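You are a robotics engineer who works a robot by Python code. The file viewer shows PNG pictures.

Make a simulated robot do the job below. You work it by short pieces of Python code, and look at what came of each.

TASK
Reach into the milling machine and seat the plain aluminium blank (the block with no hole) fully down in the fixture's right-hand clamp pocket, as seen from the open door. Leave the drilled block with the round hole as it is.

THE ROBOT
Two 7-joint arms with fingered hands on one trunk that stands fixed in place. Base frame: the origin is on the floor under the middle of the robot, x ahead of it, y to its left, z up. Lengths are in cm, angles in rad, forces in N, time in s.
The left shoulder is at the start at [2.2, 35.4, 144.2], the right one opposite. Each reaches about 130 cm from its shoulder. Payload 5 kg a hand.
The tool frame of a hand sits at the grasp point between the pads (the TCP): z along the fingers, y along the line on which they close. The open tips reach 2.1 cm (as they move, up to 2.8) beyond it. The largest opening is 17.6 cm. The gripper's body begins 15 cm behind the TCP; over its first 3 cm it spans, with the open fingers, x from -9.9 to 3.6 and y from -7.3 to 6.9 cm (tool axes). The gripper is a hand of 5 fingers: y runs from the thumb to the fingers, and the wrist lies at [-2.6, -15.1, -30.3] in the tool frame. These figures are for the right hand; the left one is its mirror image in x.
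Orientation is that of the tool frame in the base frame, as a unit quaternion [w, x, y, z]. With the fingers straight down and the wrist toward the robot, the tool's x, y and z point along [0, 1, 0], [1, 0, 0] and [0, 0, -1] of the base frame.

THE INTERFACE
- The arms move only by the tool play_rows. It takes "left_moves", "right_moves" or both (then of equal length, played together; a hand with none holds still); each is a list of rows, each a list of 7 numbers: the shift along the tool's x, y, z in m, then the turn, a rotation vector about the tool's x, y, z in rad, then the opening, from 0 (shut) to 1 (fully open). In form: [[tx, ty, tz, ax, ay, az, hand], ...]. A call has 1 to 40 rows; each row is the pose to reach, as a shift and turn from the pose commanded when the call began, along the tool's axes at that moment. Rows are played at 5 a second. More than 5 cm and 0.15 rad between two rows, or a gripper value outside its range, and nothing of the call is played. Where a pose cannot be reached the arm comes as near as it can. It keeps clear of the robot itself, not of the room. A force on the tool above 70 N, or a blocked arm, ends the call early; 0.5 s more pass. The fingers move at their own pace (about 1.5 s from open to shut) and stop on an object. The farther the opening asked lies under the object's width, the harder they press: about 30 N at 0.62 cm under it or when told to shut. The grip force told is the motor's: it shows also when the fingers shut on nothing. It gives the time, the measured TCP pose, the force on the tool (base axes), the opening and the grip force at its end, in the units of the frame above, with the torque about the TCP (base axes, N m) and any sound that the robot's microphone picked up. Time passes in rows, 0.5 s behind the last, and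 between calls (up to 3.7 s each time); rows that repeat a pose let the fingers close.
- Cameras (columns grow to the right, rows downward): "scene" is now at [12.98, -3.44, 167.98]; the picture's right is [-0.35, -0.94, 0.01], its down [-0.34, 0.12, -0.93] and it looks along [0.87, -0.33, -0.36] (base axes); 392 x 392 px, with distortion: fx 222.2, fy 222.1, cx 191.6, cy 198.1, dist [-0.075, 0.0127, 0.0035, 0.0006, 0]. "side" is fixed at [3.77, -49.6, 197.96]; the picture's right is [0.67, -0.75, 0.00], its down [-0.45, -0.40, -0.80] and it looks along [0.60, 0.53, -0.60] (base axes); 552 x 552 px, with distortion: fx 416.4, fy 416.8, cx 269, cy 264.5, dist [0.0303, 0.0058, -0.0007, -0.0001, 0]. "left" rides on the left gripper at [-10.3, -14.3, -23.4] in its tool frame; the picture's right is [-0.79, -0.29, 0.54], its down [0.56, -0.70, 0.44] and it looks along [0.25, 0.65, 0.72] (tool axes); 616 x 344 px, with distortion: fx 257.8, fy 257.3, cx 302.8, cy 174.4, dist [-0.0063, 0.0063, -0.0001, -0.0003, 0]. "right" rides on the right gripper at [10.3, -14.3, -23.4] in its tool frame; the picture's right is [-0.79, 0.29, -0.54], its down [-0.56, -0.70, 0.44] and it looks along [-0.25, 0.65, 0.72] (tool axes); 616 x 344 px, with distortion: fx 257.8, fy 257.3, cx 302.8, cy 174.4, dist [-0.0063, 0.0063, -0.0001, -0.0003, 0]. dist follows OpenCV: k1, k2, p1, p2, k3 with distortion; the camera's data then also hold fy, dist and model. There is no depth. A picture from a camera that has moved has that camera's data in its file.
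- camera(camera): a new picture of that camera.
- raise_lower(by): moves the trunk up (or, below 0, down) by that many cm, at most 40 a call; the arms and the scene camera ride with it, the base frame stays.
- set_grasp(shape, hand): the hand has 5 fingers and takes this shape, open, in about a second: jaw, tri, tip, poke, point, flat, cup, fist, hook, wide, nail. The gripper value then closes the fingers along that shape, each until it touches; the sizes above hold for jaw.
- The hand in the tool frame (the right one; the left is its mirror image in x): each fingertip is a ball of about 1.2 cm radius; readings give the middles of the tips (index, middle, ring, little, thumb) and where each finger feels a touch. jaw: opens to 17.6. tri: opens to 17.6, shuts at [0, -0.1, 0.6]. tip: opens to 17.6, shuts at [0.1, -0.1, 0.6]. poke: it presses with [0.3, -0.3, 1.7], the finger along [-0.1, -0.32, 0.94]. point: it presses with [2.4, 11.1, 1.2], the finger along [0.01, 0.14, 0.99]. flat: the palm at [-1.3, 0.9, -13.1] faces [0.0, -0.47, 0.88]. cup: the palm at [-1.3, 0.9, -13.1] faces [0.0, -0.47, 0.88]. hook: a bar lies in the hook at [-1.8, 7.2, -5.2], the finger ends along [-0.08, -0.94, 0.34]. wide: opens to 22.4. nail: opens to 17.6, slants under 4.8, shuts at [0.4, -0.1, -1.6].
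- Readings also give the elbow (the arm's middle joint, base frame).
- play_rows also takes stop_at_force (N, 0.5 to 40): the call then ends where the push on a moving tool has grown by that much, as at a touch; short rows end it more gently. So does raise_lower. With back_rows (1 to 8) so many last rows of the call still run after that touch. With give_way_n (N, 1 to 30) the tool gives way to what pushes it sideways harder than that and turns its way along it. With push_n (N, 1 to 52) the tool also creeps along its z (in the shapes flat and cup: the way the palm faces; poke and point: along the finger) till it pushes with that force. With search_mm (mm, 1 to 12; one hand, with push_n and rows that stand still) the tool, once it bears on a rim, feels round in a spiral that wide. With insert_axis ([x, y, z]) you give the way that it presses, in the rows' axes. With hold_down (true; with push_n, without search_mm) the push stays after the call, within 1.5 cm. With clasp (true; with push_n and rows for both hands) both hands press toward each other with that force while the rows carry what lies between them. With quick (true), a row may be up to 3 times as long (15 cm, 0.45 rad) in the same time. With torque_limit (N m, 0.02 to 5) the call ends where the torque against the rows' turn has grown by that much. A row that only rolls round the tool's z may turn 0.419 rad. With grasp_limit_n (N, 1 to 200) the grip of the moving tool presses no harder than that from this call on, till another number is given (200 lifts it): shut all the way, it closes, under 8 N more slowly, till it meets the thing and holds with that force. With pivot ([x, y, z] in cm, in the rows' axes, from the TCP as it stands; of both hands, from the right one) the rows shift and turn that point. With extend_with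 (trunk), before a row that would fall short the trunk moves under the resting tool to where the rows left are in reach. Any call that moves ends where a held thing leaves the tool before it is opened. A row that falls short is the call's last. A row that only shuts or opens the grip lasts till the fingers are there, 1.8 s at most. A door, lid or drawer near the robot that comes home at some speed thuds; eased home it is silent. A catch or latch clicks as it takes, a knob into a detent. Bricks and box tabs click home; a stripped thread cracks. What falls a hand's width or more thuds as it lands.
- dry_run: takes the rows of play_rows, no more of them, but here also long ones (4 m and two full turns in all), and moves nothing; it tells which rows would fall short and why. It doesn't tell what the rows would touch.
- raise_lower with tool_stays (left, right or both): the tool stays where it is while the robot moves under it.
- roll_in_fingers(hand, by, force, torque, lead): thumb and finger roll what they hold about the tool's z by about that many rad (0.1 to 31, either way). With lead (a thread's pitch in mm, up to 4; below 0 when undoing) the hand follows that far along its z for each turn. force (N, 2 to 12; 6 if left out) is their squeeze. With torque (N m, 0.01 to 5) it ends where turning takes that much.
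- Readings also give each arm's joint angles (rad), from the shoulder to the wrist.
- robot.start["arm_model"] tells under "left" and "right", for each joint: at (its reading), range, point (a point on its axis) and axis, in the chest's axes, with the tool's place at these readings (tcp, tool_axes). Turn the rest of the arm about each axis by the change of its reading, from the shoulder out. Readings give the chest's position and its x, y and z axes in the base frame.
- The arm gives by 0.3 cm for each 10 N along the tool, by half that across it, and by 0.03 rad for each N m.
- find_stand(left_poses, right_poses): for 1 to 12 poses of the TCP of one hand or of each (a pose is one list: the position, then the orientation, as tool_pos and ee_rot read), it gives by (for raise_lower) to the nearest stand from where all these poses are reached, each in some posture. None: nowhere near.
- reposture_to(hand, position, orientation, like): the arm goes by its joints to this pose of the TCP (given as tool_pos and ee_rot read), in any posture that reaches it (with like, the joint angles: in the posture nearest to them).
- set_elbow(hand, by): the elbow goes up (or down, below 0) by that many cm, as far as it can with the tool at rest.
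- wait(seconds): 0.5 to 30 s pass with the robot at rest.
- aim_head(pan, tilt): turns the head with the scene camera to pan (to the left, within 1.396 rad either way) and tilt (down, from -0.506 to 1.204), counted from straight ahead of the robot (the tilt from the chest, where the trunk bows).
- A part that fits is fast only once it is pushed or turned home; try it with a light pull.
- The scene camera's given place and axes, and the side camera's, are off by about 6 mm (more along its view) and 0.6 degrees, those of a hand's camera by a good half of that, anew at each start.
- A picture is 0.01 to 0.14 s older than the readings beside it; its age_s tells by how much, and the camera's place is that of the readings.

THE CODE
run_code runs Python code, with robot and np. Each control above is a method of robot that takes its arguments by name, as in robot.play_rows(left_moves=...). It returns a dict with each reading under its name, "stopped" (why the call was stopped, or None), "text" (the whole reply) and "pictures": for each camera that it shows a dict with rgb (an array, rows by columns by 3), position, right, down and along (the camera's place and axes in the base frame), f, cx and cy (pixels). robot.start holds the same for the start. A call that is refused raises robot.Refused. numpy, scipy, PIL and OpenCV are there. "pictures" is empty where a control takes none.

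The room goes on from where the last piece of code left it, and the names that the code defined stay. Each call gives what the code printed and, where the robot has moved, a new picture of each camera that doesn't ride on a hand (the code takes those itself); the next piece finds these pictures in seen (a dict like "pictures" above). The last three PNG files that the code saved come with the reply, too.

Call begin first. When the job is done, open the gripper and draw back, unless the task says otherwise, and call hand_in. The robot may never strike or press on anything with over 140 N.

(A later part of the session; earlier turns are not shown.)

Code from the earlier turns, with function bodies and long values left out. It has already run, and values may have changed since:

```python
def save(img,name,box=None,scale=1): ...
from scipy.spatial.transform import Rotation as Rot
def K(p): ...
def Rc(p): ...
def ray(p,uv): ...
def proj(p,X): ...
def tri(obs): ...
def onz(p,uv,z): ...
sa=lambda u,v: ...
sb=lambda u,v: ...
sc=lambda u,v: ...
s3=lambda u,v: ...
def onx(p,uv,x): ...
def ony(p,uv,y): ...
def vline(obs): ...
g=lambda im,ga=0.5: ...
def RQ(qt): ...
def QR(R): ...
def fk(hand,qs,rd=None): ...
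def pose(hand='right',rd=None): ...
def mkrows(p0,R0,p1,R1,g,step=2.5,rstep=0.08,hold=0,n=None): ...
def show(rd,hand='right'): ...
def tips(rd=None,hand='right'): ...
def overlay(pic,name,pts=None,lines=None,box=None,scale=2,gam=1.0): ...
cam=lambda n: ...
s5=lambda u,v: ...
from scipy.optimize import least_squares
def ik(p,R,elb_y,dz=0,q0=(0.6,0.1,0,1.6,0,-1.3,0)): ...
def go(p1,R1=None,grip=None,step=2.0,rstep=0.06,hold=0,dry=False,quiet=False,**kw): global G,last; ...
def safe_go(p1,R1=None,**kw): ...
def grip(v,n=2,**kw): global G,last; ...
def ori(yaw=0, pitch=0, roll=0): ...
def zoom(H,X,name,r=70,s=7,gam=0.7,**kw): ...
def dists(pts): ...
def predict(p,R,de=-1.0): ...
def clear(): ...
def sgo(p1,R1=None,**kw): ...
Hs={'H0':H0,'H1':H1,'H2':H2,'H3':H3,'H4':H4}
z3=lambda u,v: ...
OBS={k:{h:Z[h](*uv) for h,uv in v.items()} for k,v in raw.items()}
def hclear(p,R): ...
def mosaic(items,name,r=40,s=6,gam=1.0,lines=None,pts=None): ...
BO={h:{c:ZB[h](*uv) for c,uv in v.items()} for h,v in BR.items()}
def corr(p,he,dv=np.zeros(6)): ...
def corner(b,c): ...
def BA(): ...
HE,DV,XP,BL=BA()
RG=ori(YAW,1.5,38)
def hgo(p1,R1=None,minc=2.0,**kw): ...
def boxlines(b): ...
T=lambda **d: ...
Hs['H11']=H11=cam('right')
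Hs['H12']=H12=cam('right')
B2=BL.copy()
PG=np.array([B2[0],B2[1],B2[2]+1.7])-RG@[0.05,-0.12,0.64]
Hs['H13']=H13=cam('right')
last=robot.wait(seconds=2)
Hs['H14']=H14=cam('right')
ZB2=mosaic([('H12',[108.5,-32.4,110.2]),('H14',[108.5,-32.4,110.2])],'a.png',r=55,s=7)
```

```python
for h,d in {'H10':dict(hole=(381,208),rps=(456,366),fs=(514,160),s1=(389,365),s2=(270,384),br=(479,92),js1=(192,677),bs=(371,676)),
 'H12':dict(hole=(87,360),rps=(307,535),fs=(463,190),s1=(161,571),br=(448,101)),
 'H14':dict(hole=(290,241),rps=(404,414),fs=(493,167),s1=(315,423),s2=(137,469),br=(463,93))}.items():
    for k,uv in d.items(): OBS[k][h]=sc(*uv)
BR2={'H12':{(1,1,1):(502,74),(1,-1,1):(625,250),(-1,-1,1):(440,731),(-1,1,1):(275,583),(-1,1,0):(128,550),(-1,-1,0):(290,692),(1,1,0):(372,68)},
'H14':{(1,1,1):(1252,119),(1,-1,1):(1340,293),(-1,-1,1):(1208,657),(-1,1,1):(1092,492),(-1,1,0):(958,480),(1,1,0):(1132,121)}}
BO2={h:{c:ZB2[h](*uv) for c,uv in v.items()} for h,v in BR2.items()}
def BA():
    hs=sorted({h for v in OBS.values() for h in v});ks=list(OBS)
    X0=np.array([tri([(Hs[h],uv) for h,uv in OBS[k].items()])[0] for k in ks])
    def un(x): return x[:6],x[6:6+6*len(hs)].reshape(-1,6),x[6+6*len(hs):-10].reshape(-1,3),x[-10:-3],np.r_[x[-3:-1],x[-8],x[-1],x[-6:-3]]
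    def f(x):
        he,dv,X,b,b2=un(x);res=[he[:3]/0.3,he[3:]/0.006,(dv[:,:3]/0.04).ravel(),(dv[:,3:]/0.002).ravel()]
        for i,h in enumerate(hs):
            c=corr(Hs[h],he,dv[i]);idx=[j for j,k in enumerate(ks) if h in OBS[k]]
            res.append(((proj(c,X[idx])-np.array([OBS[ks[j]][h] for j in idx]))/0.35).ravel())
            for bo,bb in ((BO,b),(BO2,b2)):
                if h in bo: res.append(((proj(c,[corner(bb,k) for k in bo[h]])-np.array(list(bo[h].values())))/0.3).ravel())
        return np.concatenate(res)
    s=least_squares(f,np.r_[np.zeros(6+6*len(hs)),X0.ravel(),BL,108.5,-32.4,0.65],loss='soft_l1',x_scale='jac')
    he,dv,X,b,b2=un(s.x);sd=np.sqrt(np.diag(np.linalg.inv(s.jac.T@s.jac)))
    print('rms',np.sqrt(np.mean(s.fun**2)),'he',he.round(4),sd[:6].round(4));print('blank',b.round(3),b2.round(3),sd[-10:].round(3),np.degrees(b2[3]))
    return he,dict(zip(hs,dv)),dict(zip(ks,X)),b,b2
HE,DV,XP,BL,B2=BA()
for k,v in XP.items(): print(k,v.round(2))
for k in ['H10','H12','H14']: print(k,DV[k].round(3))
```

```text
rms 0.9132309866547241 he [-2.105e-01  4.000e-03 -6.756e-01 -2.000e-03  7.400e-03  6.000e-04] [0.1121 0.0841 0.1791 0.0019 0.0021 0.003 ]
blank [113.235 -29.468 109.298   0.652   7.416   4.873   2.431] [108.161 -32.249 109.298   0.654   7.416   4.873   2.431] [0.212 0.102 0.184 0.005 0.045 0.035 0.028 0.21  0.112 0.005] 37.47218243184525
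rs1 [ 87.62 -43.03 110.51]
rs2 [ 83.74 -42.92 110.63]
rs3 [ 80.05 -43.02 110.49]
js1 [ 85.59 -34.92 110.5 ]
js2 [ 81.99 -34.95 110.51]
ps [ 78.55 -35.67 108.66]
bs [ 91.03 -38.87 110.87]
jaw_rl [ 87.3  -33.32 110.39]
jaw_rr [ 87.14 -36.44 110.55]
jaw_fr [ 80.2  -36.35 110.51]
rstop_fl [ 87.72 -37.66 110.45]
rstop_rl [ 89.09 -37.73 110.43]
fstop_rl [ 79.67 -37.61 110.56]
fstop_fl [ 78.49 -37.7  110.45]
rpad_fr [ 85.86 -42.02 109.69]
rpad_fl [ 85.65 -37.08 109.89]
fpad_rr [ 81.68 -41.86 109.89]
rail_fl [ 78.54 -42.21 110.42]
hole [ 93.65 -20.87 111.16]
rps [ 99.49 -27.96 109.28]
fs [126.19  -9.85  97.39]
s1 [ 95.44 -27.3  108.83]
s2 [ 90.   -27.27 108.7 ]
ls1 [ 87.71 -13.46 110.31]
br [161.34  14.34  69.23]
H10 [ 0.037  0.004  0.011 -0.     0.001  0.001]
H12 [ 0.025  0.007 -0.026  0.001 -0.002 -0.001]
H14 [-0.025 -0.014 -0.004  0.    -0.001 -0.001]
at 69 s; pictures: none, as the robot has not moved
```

```python
RG=ori(37.5,1.2,38)
PG=np.array([108.3,-32.33,110.78])-RG@[0.05,-0.12,0.64];print(PG)
hgo(PG+[0,0,2.5],RG,step=1,hold=1,quiet=True)
go(PG,RG,step=0.5,hold=1,stop_at_force=5)
print(tips()[[0,4]].round(2))
Hs['H15']=H15=cam('right')
z15=zoom(corr(H15,HE),[108.3,-32.3,111],'a.png',r=70,s=7,gam=1,pts=tips()[[0,4]],lines=boxlines(B2))
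```

```text
[108.16777813 -31.98262385 111.31697969]
hand clearance 3.6
    {'jamb': 15.1, 'sill': 33.1, 'mag': 12.7, 'head': 21.7, 'hose': 16.5} elbow [ 42. -42. 127.] wrist [ 84. -29. 140.]
stopped: None | t 72.0
   tool_pos [107.87, -31.84, 111.28];   ee_rot [0.296, 0.415, 0.85, -0.133];   force [-0.2, 0.4, 1.5];   ft_torque [-0.04, 0.03, 0.01];   finger_gap 10.88;   grasp_force 0.1;   joint angles [0.838, 0.166, -0.435, 1.182, 0.129, -1.042, -0.508];   elbow [41.0, -42.22, 125.69];  chest [2.19, 0.07, 156.16] [0.9999, 0.0, -0.0154]
   ["right joints allow a turn about the tool's z of: [1.745, -0.873]"]
[[113.23 -28.05 110.79]
 [102.73 -36.31 110.74]]
a.png (228, 160, 368, 300) 7
at 72 s; pictures: scene, side, a.png
```

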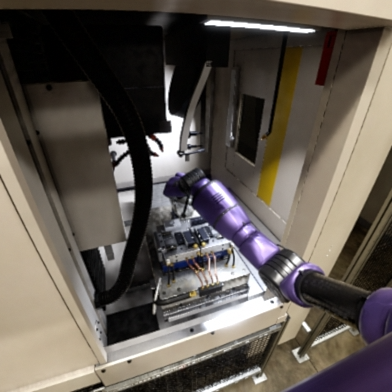

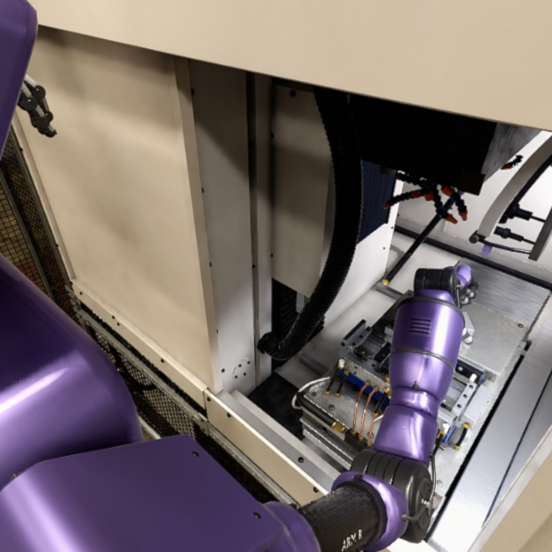

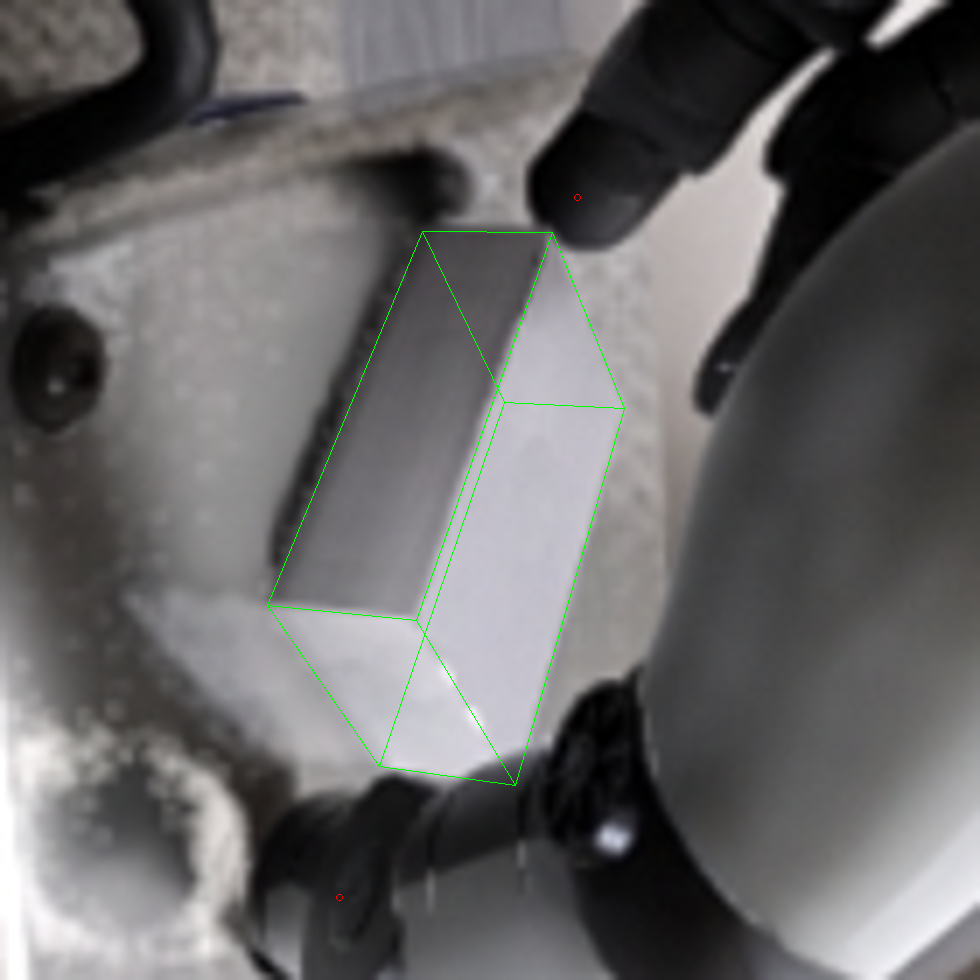

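```python
go(PG+[0,0,0.03],RG,step=0.5,hold=2,quiet=True)
print(pose()[0],tips()[[0,4]].round(2),tips()[[0,4]].mean(0))
for v in (0.5,):
    grip(v,2);print(last['right_finger_gap'],last['right_grasp_force'],last['right_force'])
grip(0.3,4,grasp_limit_n=30)
print(last['text'])
Hs['H16']=H16=cam('right')
z16=zoom(corr(H16,HE),[108.3,-32.3,111],'a.png',r=70,s=7,gam=1,pts=tips()[[0,4]],lines=boxlines(B2))
```

```text
[108.19 -31.96 111.29] [[113.55 -28.16 110.82]
 [103.06 -36.43 110.73]] [108.30523361 -32.29651783 110.77524086]
8.59 0.0 [-0.1, -0.3, 0.2]
time_s: 76.0
left_tool_pos: [29.95, 48.71, 166.96]
left_ee_rot: [-0.002, 0.708, 0.706, 0.001]
left_force: [-0.9, 0.0, 0.1]
left_mean force: [0.2, 0.28, 0.09]
left_ft_torque: [-0.01, 0.04, 0.0]
left_finger_gap: 17.56
left_grasp_force: 0.1
left_shape: jaw
left_fingertips: [[-1.09, 9.98, 0.57], [1.84, 9.93, 0.7], [4.74, 10.16, 0.03], [7.49, 9.75, -3.22], [0.04, -10.15, 0.4]]
left_joint angles: [0.904, 1.969, 0.257, 2.318, 2.203, -1.655, 0.775]
left_elbow: [-11.41, 81.11, 171.72]
right_tool_pos: [108.16, -31.98, 111.13]
right_ee_rot: [0.296, 0.416, 0.849, -0.133]
right_force: [-0.7, -0.8, 0.3]
right_mean force: [-0.55, 0.0, 0.19]
right_ft_torque: [0.03, -0.02, 0.0]
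right_finger_gap: 6.31
right_grasp_force: 30.1
right_shape: tip
right_fingertips: [[0.0, 4.72, 0.77], [-1.45, -0.49, -10.19], [-4.26, -0.99, -11.34], [-6.52, -0.88, -12.3], [-0.01, -4.78, 0.54]]
right_touch: [[0.05, 3.86, 0.74], -, -, -, [-0.01, -3.69, 0.53]]
right_joint angles: [0.845, 0.166, -0.435, 1.168, 0.133, -1.037, -0.513]
right_elbow: [41.06, -42.48, 125.91]
right joints allow a turn about the tool's z of: [1.745, -0.873]
trunk travel left (down, up): [-72.0, 8.1]
chest position: [2.19, 0.07, 156.16]
chest axes: [[0.9999, 0.0, -0.0154], [0.0, 1.0, 0.0], [0.0154, 0.0, 0.9999]]
head pan, tilt: [-0.328, 0.55]
a.png (227, 159, 367, 299) 7
at 76 s; pictures: scene, side, a.png
```

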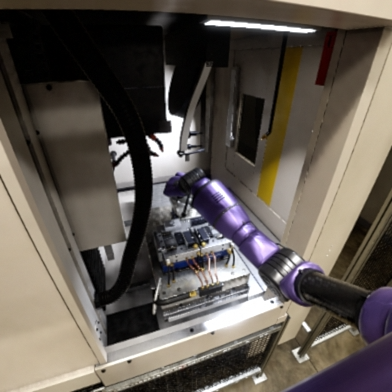

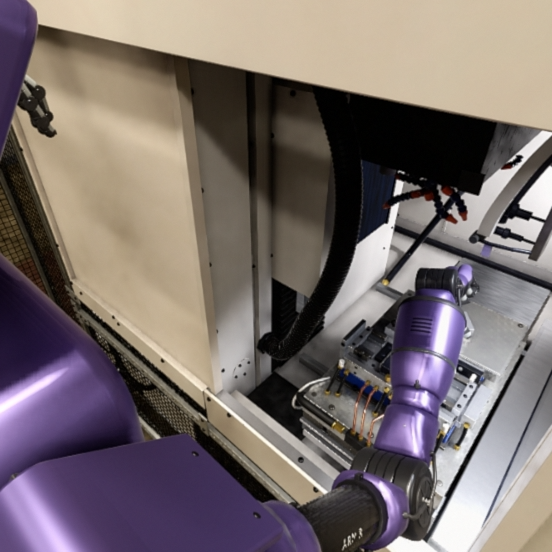

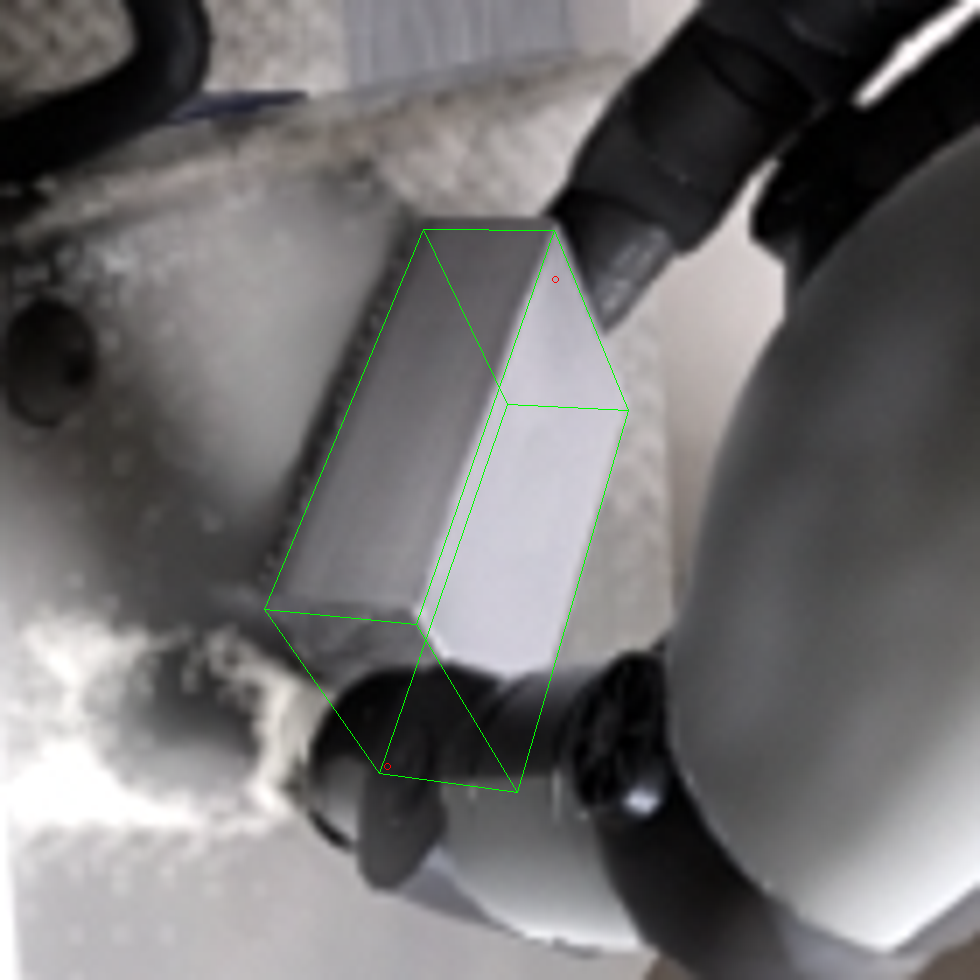

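```python
PGR,RGR=pose(); TG=tips()[[0,4]]
print(TG.round(2))
go(PGR+[0,0,2.2],RGR,step=0.5,hold=2)
last=robot.wait(seconds=1.5);print([l for l in last['text'].split('\n') if l.startswith('right_')])
Hs['H17']=H17=cam('right')
ZB3=mosaic([('H16',[108.3,-32.3,110.3]),('H17',[108.3,-32.3,112.5])],'a.png',r=50,s=8)
```

```text
[[112.17 -29.43 110.62]
 [104.62 -35.2  110.61]]
stopped: None | t 77.8
   tool_pos [108.37, -31.99, 113.49];   ee_rot [0.296, 0.417, 0.849, -0.136];   force [-0.1, 0.3, -3.0];   ft_torque [-0.01, 0.03, 0.0];   finger_gap 6.27;   grasp_force 29.6;   joint angles [0.866, 0.166, -0.433, 1.182, 0.134, -1.073, -0.513];   elbow [41.94, -42.15, 126.85];  chest [2.23, 0.07, 156.16] [0.9999, 0.0, -0.0157]
   ["right joints allow a turn about the tool's z of: [1.745, -0.873]"]
['right_tool_pos: [108.36, -31.99, 113.51]', 'right_ee_rot: [0.296, 0.417, 0.849, -0.136]', 'right_force: [0.2, 0.1, -2.4]', 'right_mean force: [-0.08, 0.11, -2.39]', 'right_ft_torque: [0.01, -0.01, -0.01]', 'right_finger_gap: 6.27', 'right_grasp_force: 29.9', 'right_shape: tip', 'right_fingertips: [[0.0, 4.72, 0.77], [-1.49, -0.37, -10.13], [-4.42, -0.76, -11.39], [-6.52, -0.88, -12.3], [-0.01, -4.78, 0.54]]', 'right_touch: [[0.05, 3.86, 0.67], -, -, -, [0.0, -3.75, 0.49]]', 'right_joint angles: [0.866, 0.166, -0.433, 1.182, 0.134, -1.073, -0.513]', 'right_elbow: [41.94, -42.15, 126.85]']
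t.png (242, 181, 342, 281) 8
t.png (240, 181, 340, 281) 8
at 79 s; pictures: scene, side, a.png
```

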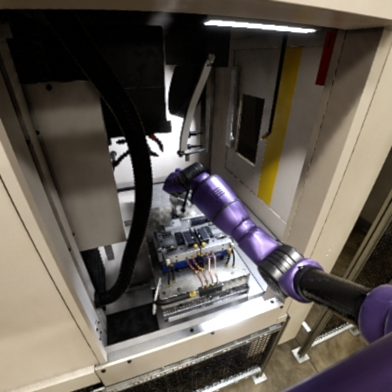

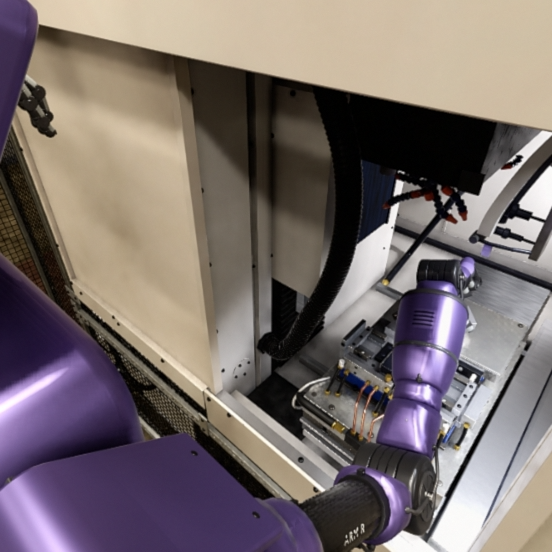

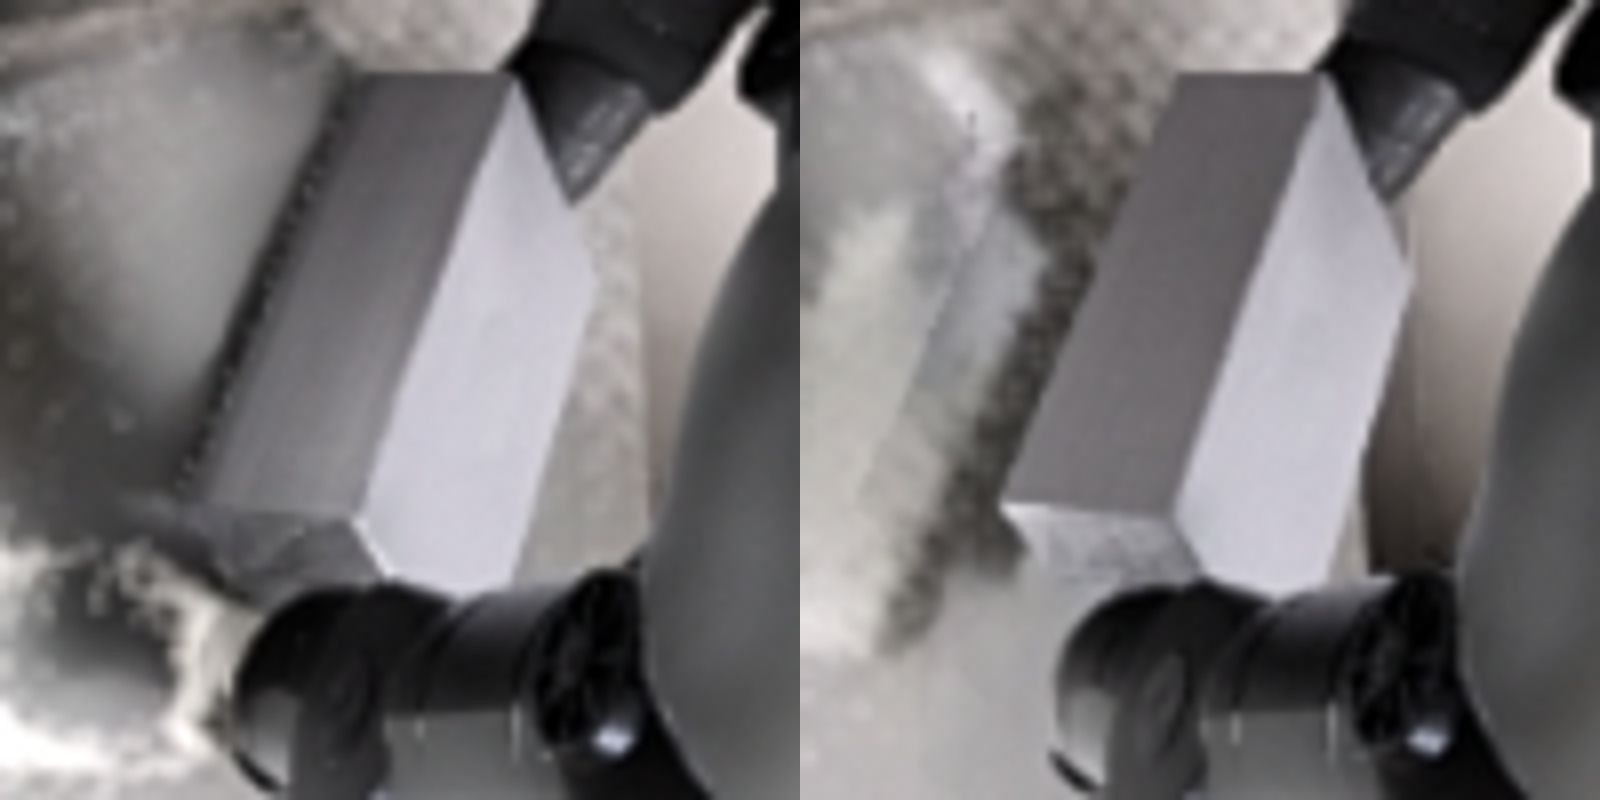

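```python
DIM=np.array([7.6,5.0,2.5])
def bc(c,R,k,dim=None):
    dim=DIM if dim is None else dim
    return c+R@(np.array([k[0],k[1],2*k[2]-1])*dim/2)
def blines(c,R,dim=None):
    L=[]
    for z in (0,1): L.append([bc(c,R,k+(z,),dim) for k in [(1,1),(1,-1),(-1,-1),(-1,1),(1,1)]])
    for k in [(1,1),(1,-1),(-1,-1),(-1,1)]: L.append([bc(c,R,k+(0,),dim),bc(c,R,k+(1,),dim)])
    return L
obs17={k:ZB3['H17'](*uv) for k,uv in {(1,1,1):(1325,73),(1,-1,1):(1414,272),(-1,1,1):(1173,517),(-1,1,0):(1002,503),(1,1,0):(1181,73)}.items()}
p17,R17=pose()
for nm,he in (('BA',HE),('nominal',np.zeros(6))):
  for dim in (DIM,DIM*0.985):
    C=corr(H17,he)
    def f(x): return np.r_[(proj(C,[bc(x[:3],Rot.from_rotvec(x[3:]).as_matrix(),k,dim) for k in obs17])-np.array(list(obs17.values()))).ravel()/0.3,x[3:5]/0.01]
    s=least_squares(f,[108.5,-32.4,112.5,0,0,0.65])
    print(nm,dim[0],s.x[:3].round(2),np.degrees(s.x[3:]).round(1),'tool',(R17.T@(s.x[:3]-p17)).round(2),'rel',(Rot.from_euler('z',-37.5,degrees=True).as_matrix()@(s.x[:3]-p17)).round(2),s.fun.round(1))
last=robot.set_elbow(hand='right',by=-1.5);clear()
ok=hgo((103,-34.5,114.6),RG,step=1.2,quiet=True) and hgo((99,-36,116.2),RG,step=1.2,quiet=True) and hgo((92,-38,117),ori(25,1.2,38),step=1.5,quiet=True)
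if ok:
    last=robot.set_elbow(hand='right',by=-2);clear()
    RP=ori(0,1.2,38)
    hgo((83.7,-39,117),RP,step=1.5,hold=1)
Hs['H18']=H18=cam('right');save(H18['rgb'],'c.png',None,2)
```

```text
BA 7.6 [109.45 -32.35 112.27] [-0.4 -0.2 38.3] tool [0.02 0.62 1.58] rel [ 0.65 -0.95 -1.24] [ 0.8 -0.1 -0.4  0.2 -0.3  0.5  0.5 -0.5 -0.8 -0.2 -0.7 -0.3]
BA 7.486 [109.05 -32.21 112.46] [-0.4 -0.2 38.3] tool [0.18 0.39 1.2 ] rel [ 0.41 -0.59 -1.05] [ 0.8 -0.1 -0.4  0.2 -0.3  0.5  0.5 -0.5 -0.8 -0.2 -0.7 -0.3]
nominal 7.6 [110.11 -32.36 111.97] [-0.3  0.1 38.5] tool [-0.12  1.13  2.07] rel [ 1.16 -1.36 -1.54] [ 0.7 -0.  -0.2  0.1 -0.5  0.5  0.5 -0.5 -0.7 -0.1 -0.5  0.1]
nominal 7.486 [109.7  -32.22 112.17] [-0.3  0.1 38.5] tool [0.04 0.9  1.69] rel [ 0.93 -1.   -1.34] [ 0.7 -0.  -0.2  0.1 -0.5  0.5  0.5 -0.5 -0.7 -0.1 -0.5  0.1]
    {'jamb': 18.0, 'sill': 32.1, 'mag': 12.4, 'head': 21.5, 'hose': 16.6} elbow [ 42. -39. 125.] wrist [ 84. -29. 140.]
hand clearance 3.6
    {'jamb': 12.5, 'sill': 30.8, 'mag': 17.9, 'head': 26.1, 'hose': 18.7} elbow [ 39. -46. 123.] wrist [ 79. -31. 141.]
hand clearance 3.0
    {'jamb': 10.8, 'sill': 30.2, 'mag': 21.9, 'head': 29.6, 'hose': 20.8} elbow [ 36. -49. 122.] wrist [ 75. -33. 142.]
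hand clearance 3.1
    {'jamb': 13.1, 'sill': 29.0, 'mag': 27.7, 'head': 34.3, 'hose': 18.0} elbow [ 34. -48. 119.] wrist [ 69. -30. 143.]
    {'jamb': 16.2, 'sill': 27.9, 'mag': 27.6, 'head': 34.1, 'hose': 18.0} elbow [ 33. -44. 118.] wrist [ 69. -30. 143.]
hand clearance 6.8
stopped: None | t 88.0
   tool_pos [83.92, -39.1, 116.82];   ee_rot [0.235, 0.667, 0.67, -0.225];   force [0.3, 0.7, -2.1];   ft_torque [-0.04, -0.05, -0.01];   finger_gap 6.24;   grasp_force 30.4;   joint angles [0.641, 0.227, -0.494, 1.763, -0.323, -1.768, 0.04];   elbow [33.89, -44.83, 118.76];  chest [2.38, 0.04, 156.21] [0.9999, 0.0, -0.0155]
   ["right joints allow a turn about the tool's z of: [1.745, -2.443]"]
    {'jamb': 16.9, 'sill': 28.4, 'mag': 31.1, 'head': 37.2, 'hose': 11.1} elbow [ 34. -45. 119.] wrist [ 67. -23. 143.]
at 88 s; pictures: scene, side, c.png
```

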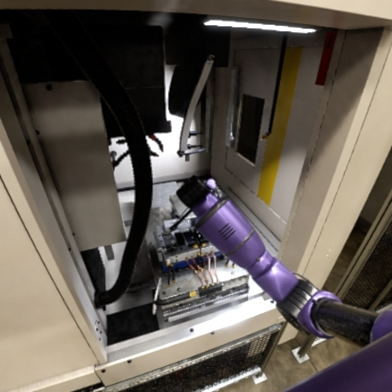

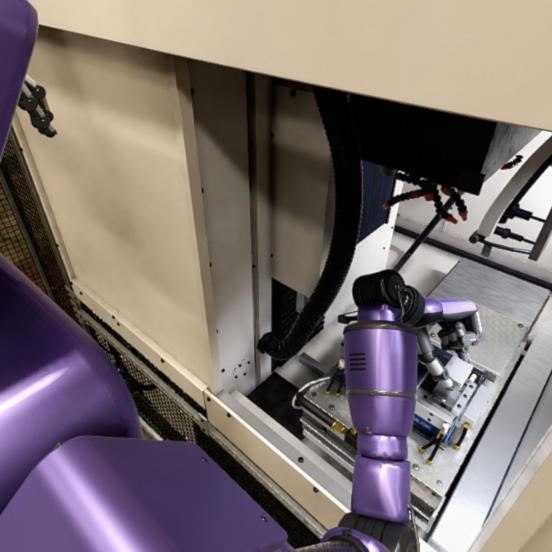

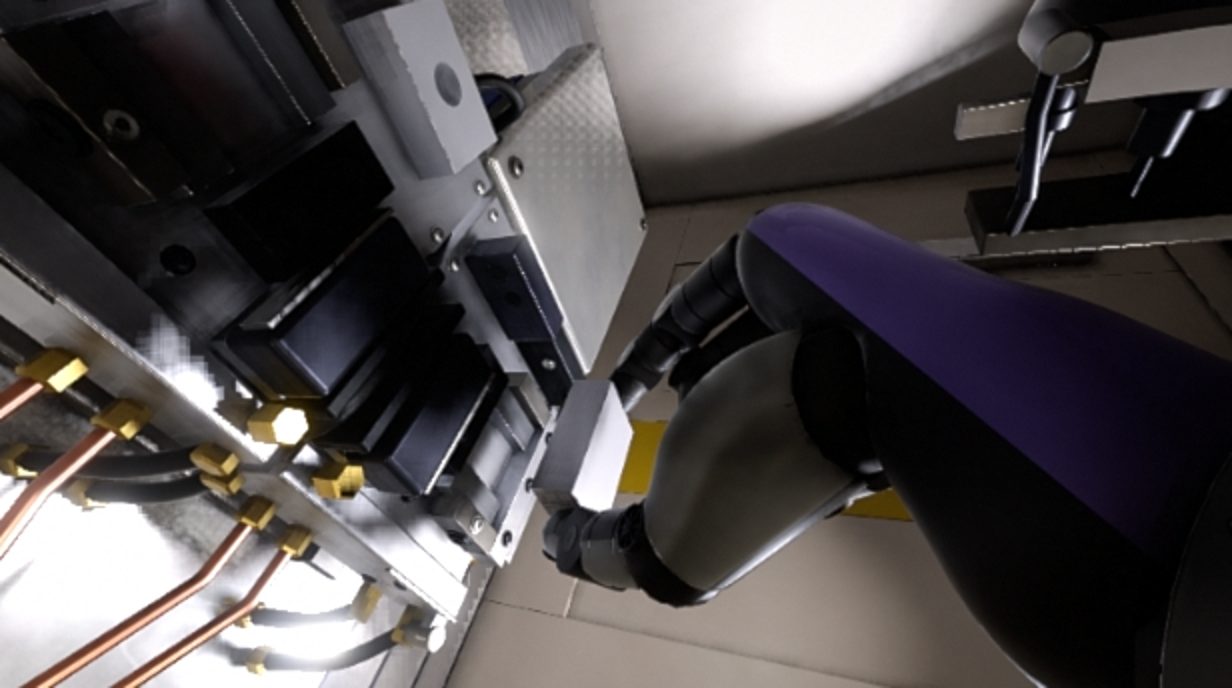

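```python
def avgcam(n,k=6):
    ps=[cam(n) for _ in range(k)];o=dict(ps[-1]);o['rgb']=np.mean([p['rgb'].astype(float) for p in ps],0).round().astype(np.uint8);return o
D18=avgcam('side');Hs['H18']=H18=avgcam('right',4)
p18,R18=pose()
zs18=zoom(D18,[84,-39,113],'a.png',r=40,s=12,gam=1,pts=np.array([XP[k] for k in ['rs1','rs2','rs3','ps','rps','fstop_fl','fstop_rl','rail_fl']]))
z18=zoom(corr(H18,HE),[84,-39,113],'b.png',r=62,s=8,gam=0.8,pts=np.array([XP[k] for k in ['rs1','rs2','rs3','bs','rstop_fl','rstop_rl','fstop_fl','fstop_rl','rail_fl','rpad_fr','fpad_rr']]))
```

```text
a.png (412, 337, 492, 417) 12
b.png (207, 163, 331, 287) 8
at 88 s; pictures: a.png, b.png
```

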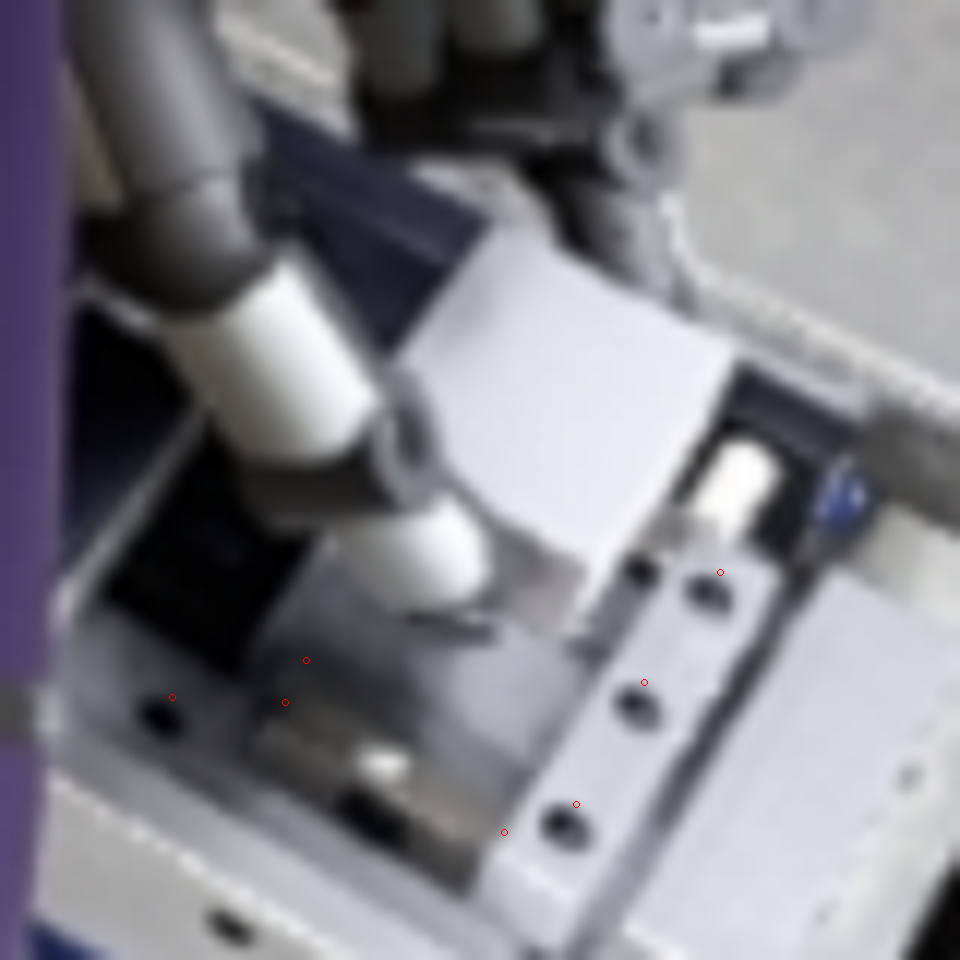

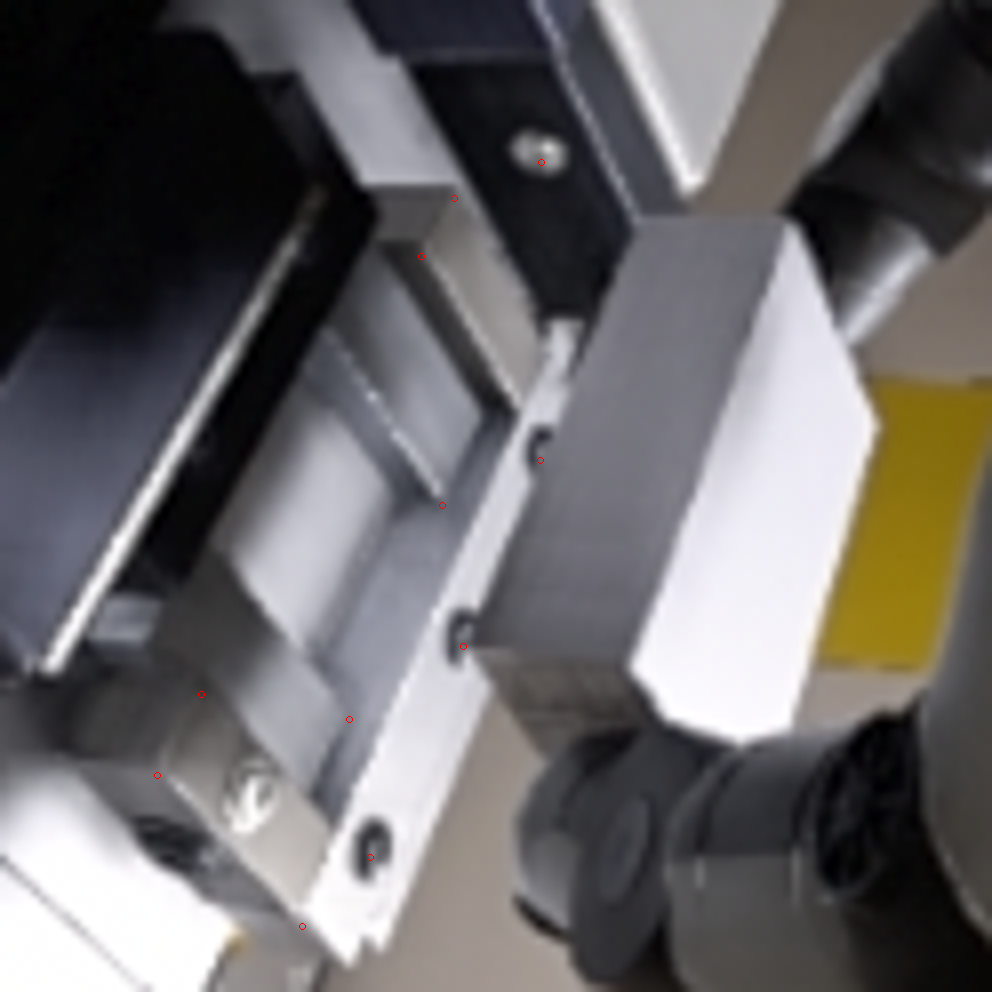

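```python
for k,uv in dict(bs=(540,152),rs1=(545,448),rs2=(465,636),rs3=(371,849),rstop_rl=(452,187),rstop_fl=(420,243),rpad_fr=(442,498),rail_fl=(303,915),fstop_fl=(160,765),fpad_rr=(350,712)).items(): OBS[k]['H18']=z18(*uv)
for k,uv in dict(hole=(447,84),rps=(517,166),s1=(480,187),s2=(437,235)).items(): OBS[k]['H18']=sc(*uv)
HE,DV,XP,BL,B2=BA()
print({k:XP[k].round(2).tolist() for k in ['rs1','rs3','jaw_rr','jaw_fr','rstop_fl','fstop_rl','rpad_fr','rpad_fl','fpad_rr','rail_fl']},DV['H18'].round(3))
SL={k:zs18(*uv) for k,uv in dict(rs1=(708,594),rs2=(637,705),rs3=(565,827),ps=(160,717)).items()}
SL.update(hole=sb(369,311),rps=sb(506,337))
s=least_squares(lambda x:np.r_[(proj(corr(D18,x),[XP[k] for k in SL])-np.array(list(SL.values()))).ravel()/0.25,x[:3]/0.6,x[3:]/0.01],np.zeros(6))
SE=s.x;print('side',SE.round(4),s.fun.round(1))
oh={k:z18(*uv) for k,uv in {(1,1,1):(789,216),(1,-1,1):(880,428),(-1,1,1):(632,667),(-1,1,0):(470,645),(1,1,0):(640,215)}.items()}
osd={k:zs18(*uv) for k,uv in {(1,1,1):(508,215),(1,-1,1):(735,350),(-1,-1,1):(588,568),(-1,-1,0):(565,635)}.items()}
CH=corr(H18,HE,DV['H18']);CS=corr(D18,SE)
def f(x):
    R=Rot.from_rotvec(x[3:6]).as_matrix()
    return np.r_[(proj(CH,[bc(x[:3],R,k,x[6:]) for k in oh])-np.array(list(oh.values()))).ravel()/0.3,(proj(CS,[bc(x[:3],R,k,x[6:]) for k in osd])-np.array(list(osd.values()))).ravel()/0.4,x[3:5]/0.01]
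s=least_squares(f,[84,-39.4,115.6,0,0,0,7.5,5,2.5]);print(s.x.round(3),np.degrees(s.x[3:6]).round(1),s.fun.round(1))
print('rel TCP',(s.x[:3]-p18).round(2),'tool',(R18.T@(s.x[:3]-p18)).round(2))
CB=R18.T@(s.x[:3]-p18);RB=R18.T@Rot.from_rotvec(s.x[3:6]).as_matrix();DB=s.x[6:]
print(last['right_touch'], tips()[[0,4]].round(2))
```

```text
rms 0.904299507467095 he [-2.795e-01 -4.140e-02 -5.290e-01 -2.500e-03  6.900e-03  4.000e-04] [0.1059 0.0731 0.1325 0.0019 0.0019 0.0029]
blank [113.346 -29.428 109.164   0.652   7.417   4.875   2.432] [108.277 -32.219 109.164   0.654   7.417   4.875   2.432] [0.185 0.095 0.148 0.005 0.044 0.035 0.028 0.181 0.105 0.005] 37.48920337603747
{'rs1': [87.73, -42.98, 110.41], 'rs3': [80.14, -42.97, 110.39], 'jaw_rr': [87.25, -36.4, 110.42], 'jaw_fr': [80.3, -36.31, 110.41], 'rstop_fl': [87.89, -37.66, 110.23], 'fstop_rl': [79.77, -37.57, 110.45], 'rpad_fr': [85.95, -41.98, 109.57], 'rpad_fl': [85.75, -37.04, 109.77], 'fpad_rr': [81.77, -41.81, 109.79], 'rail_fl': [78.65, -42.17, 110.29]} [-0.006 -0.016 -0.009 -0.     0.001 -0.002]
side [-0.0776 -0.0016  0.0987  0.0023  0.0017 -0.0043] [ 0.5  0.1 -1.1 -0.2  0.  -0.1  0.6  0.3 -0.6  0.1  0.7 -0.2 -0.1 -0.
  0.2  0.2  0.2 -0.4]
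[ 8.39590e+01 -3.91470e+01  1.16016e+02 -6.00000e-03  1.00000e-02
 -2.00000e-03  7.42800e+00  4.98800e+00  2.37100e+00] [-0.4  0.6 -0.1] [ 0.5  0.3 -0.9 -1.   0.7 -1.7 -1.3  1.   2.2  0.9 -3.   1.2  0.5 -0.4
  1.2  0.1 -0.8  2.3 -0.6  1. ]
rel TCP [ 0.04 -0.05 -0.8 ] tool [0.46 0.03 0.66]
[[-0.03, 3.78, 0.69], None, None, None, [0.02, -3.65, 0.46]] [[ 88.65 -39.53 116.27]
 [ 79.15 -39.48 116.34]]
at 88 s; pictures: none, as the robot has not moved
```

```python
def fine(p,R,tol=0.08,n=3):
    for i in range(n):
        go(p,R,step=0.8,hold=2,quiet=True)
        e=pose()[0]-p
        if np.abs(e).max()<tol: break
    print('pose',pose()[0],'err',e.round(2),np.degrees(Rot.from_matrix(pose()[1]@R.T).as_rotvec()).round(2),last['right_force'])
RP=Rot.from_rotvec([0.003,-0.005,0]).as_matrix()@R18
fine(np.array([83.8,-39.15,113.1]),RP)
D19=avgcam('side');Hs['H19']=H19=avgcam('right',3)
p19,R19=pose()
PK=[[(79.77,-36.36,110.4),(87.89,-36.36,110.4),(87.89,-42.2,110.4),(79.77,-42.2,110.4),(79.77,-36.36,110.4)]]
L=blines(p19+R19@CB,R19@RB,np.array([7.45,4.95,2.45]))
zs19=zoom(corr(D19,SE),[84,-39,112],'a.png',r=35,s=14,gam=1,lines=L+PK)
z19=zoom(corr(H19,HE),[84,-39,112],'b.png',r=55,s=9,gam=0.8,lines=L+PK,pts=np.array([XP[k] for k in ['rs3','bs','rstop_fl','rstop_rl','fstop_fl','fstop_rl','rail_fl']]))
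```

```text
pose [ 83.78 -39.06 112.87] err [-0.02  0.09 -0.23] [ 0.08 -0.07  0.21] [0.8, -0.3, -2.3]
a.png (415, 347, 485, 417) 14
b.png (237, 170, 347, 280) 9
at 92 s; pictures: scene, side, a.png, b.png
```

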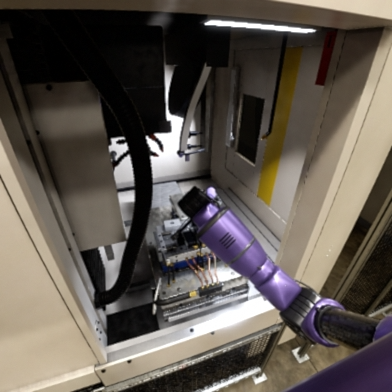

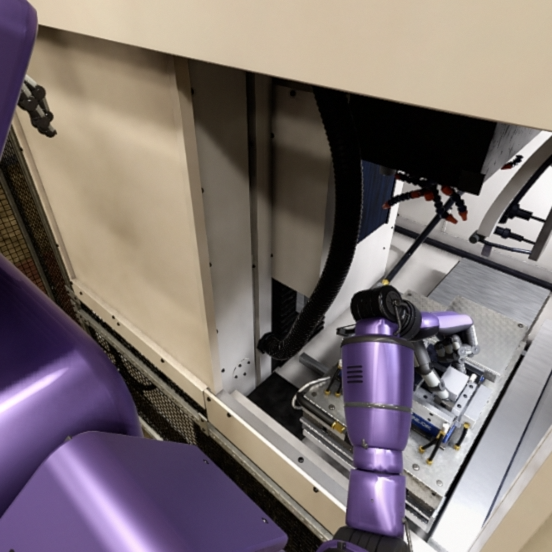

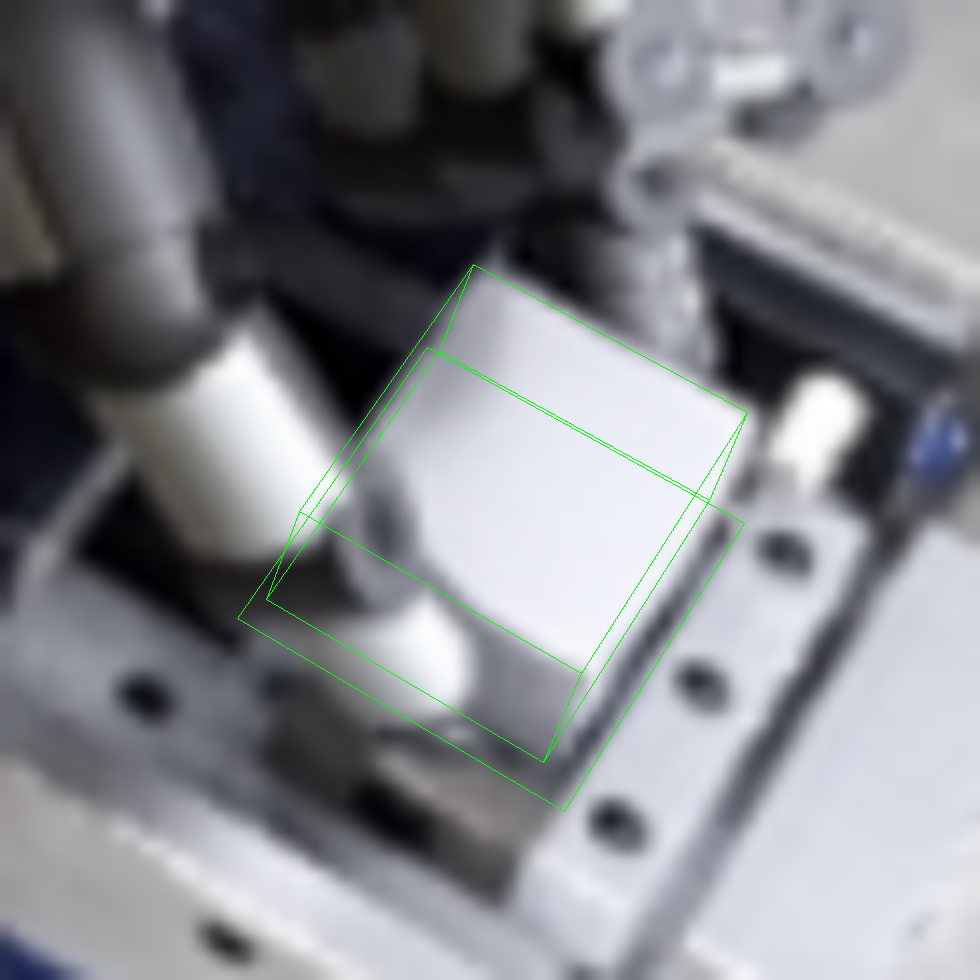

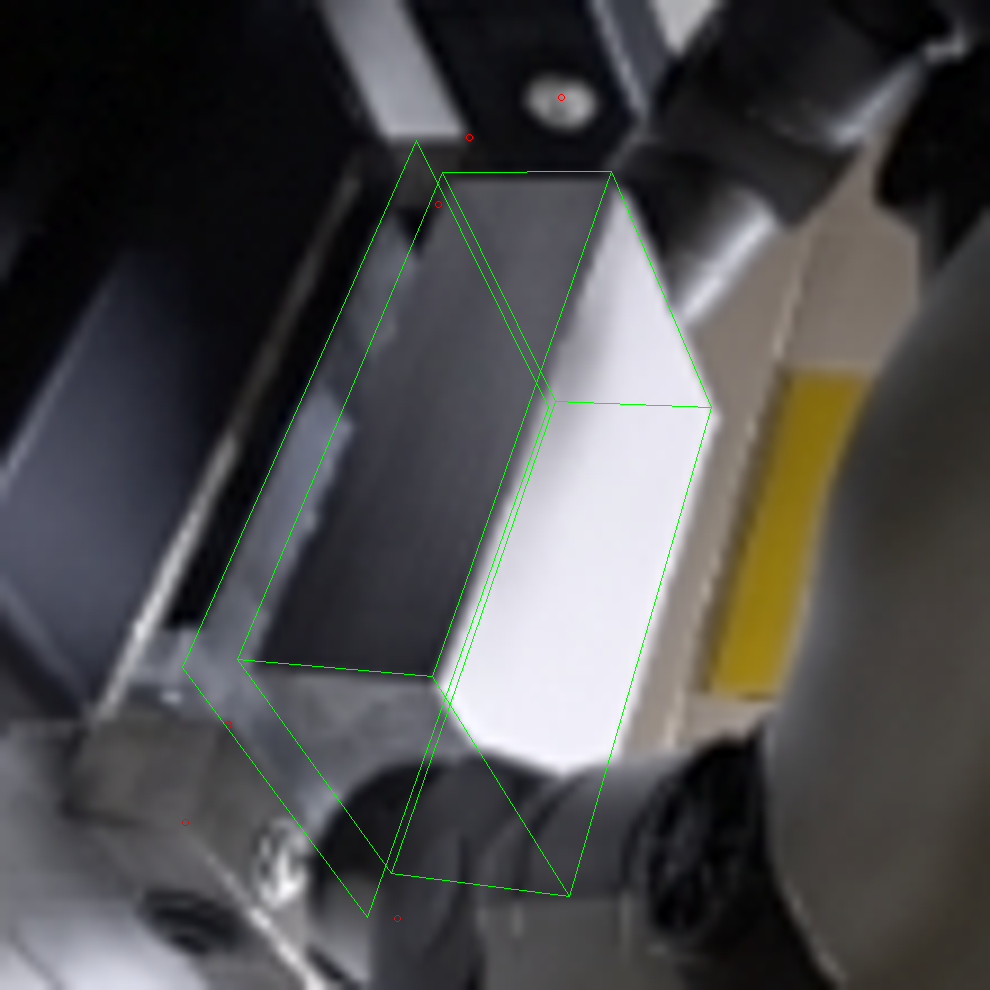

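```python
p,R=pose()
go(p+[0,0,-1.5],R,step=0.1,stop_at_force=4)
print([l for l in last['text'].split('\n') if l.startswith(('right_touch','right_fingertips'))])
last=robot.wait(seconds=1);print(pose()[0],last['right_mean force'],last['right_ft_torque'],last.get('right_touch'))
D20=avgcam('side');Hs['H20']=H20=avgcam('right',3)
p20,R20=pose()
L=blines(p20+R20@CB,R20@RB,np.array([7.45,4.95,2.45]))
zs20=zoom(corr(D20,SE),[84,-39,112],'a.png',r=35,s=14,gam=1)
z20=zoom(corr(H20,HE),[84,-39,112],'b.png',r=55,s=9,gam=0.7)
```

```text
stopped: stopped in row 10 (right hand): the force on the tool changed by as much as was asked; the commanded pose now lies on the row's line, as far along as the tool got | t 94.5
   tool_pos [83.72, -38.99, 112.21];   ee_rot [0.235, 0.668, 0.67, -0.223];   force [0.5, 0.7, -1.5];   ft_torque [0.0, 0.03, 0.01];   finger_gap 6.18;   grasp_force 30.1;   joint angles [0.585, 0.23, -0.497, 1.738, -0.337, -1.698, 0.082];   elbow [31.7, -45.27, 117.25];  chest [2.27, -0.06, 156.13] [0.9999, 0.0, -0.0152]
   ["right joints allow a turn about the tool's z of: [1.745, -2.443]", "stopped in row 10 (right hand): the force on the tool changed by as much as was asked; the commanded pose now lies on the row's line, as far along as the tool got"]
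['right_fingertips: [[-0.04, 4.61, 0.72], [-1.44, -0.32, -10.1], [-4.42, -0.76, -11.39], [-6.52, -0.88, -12.3], [-0.07, -4.82, 0.48]]', 'right_touch: [[0.07, 3.78, 0.71], -, -, -, [-0.09, -3.88, 0.57]]']
[ 83.8  -38.99 112.43] [0.15, 0.08, -0.63] [-0.04, 0.1, -0.01] [[0.06, 3.76, 0.69], None, None, None, [-0.04, -3.78, 0.62]]
a.png (415, 347, 485, 417) 14
b.png (241, 169, 351, 279) 9
at 95 s; pictures: scene, side, a.png, b.png
```

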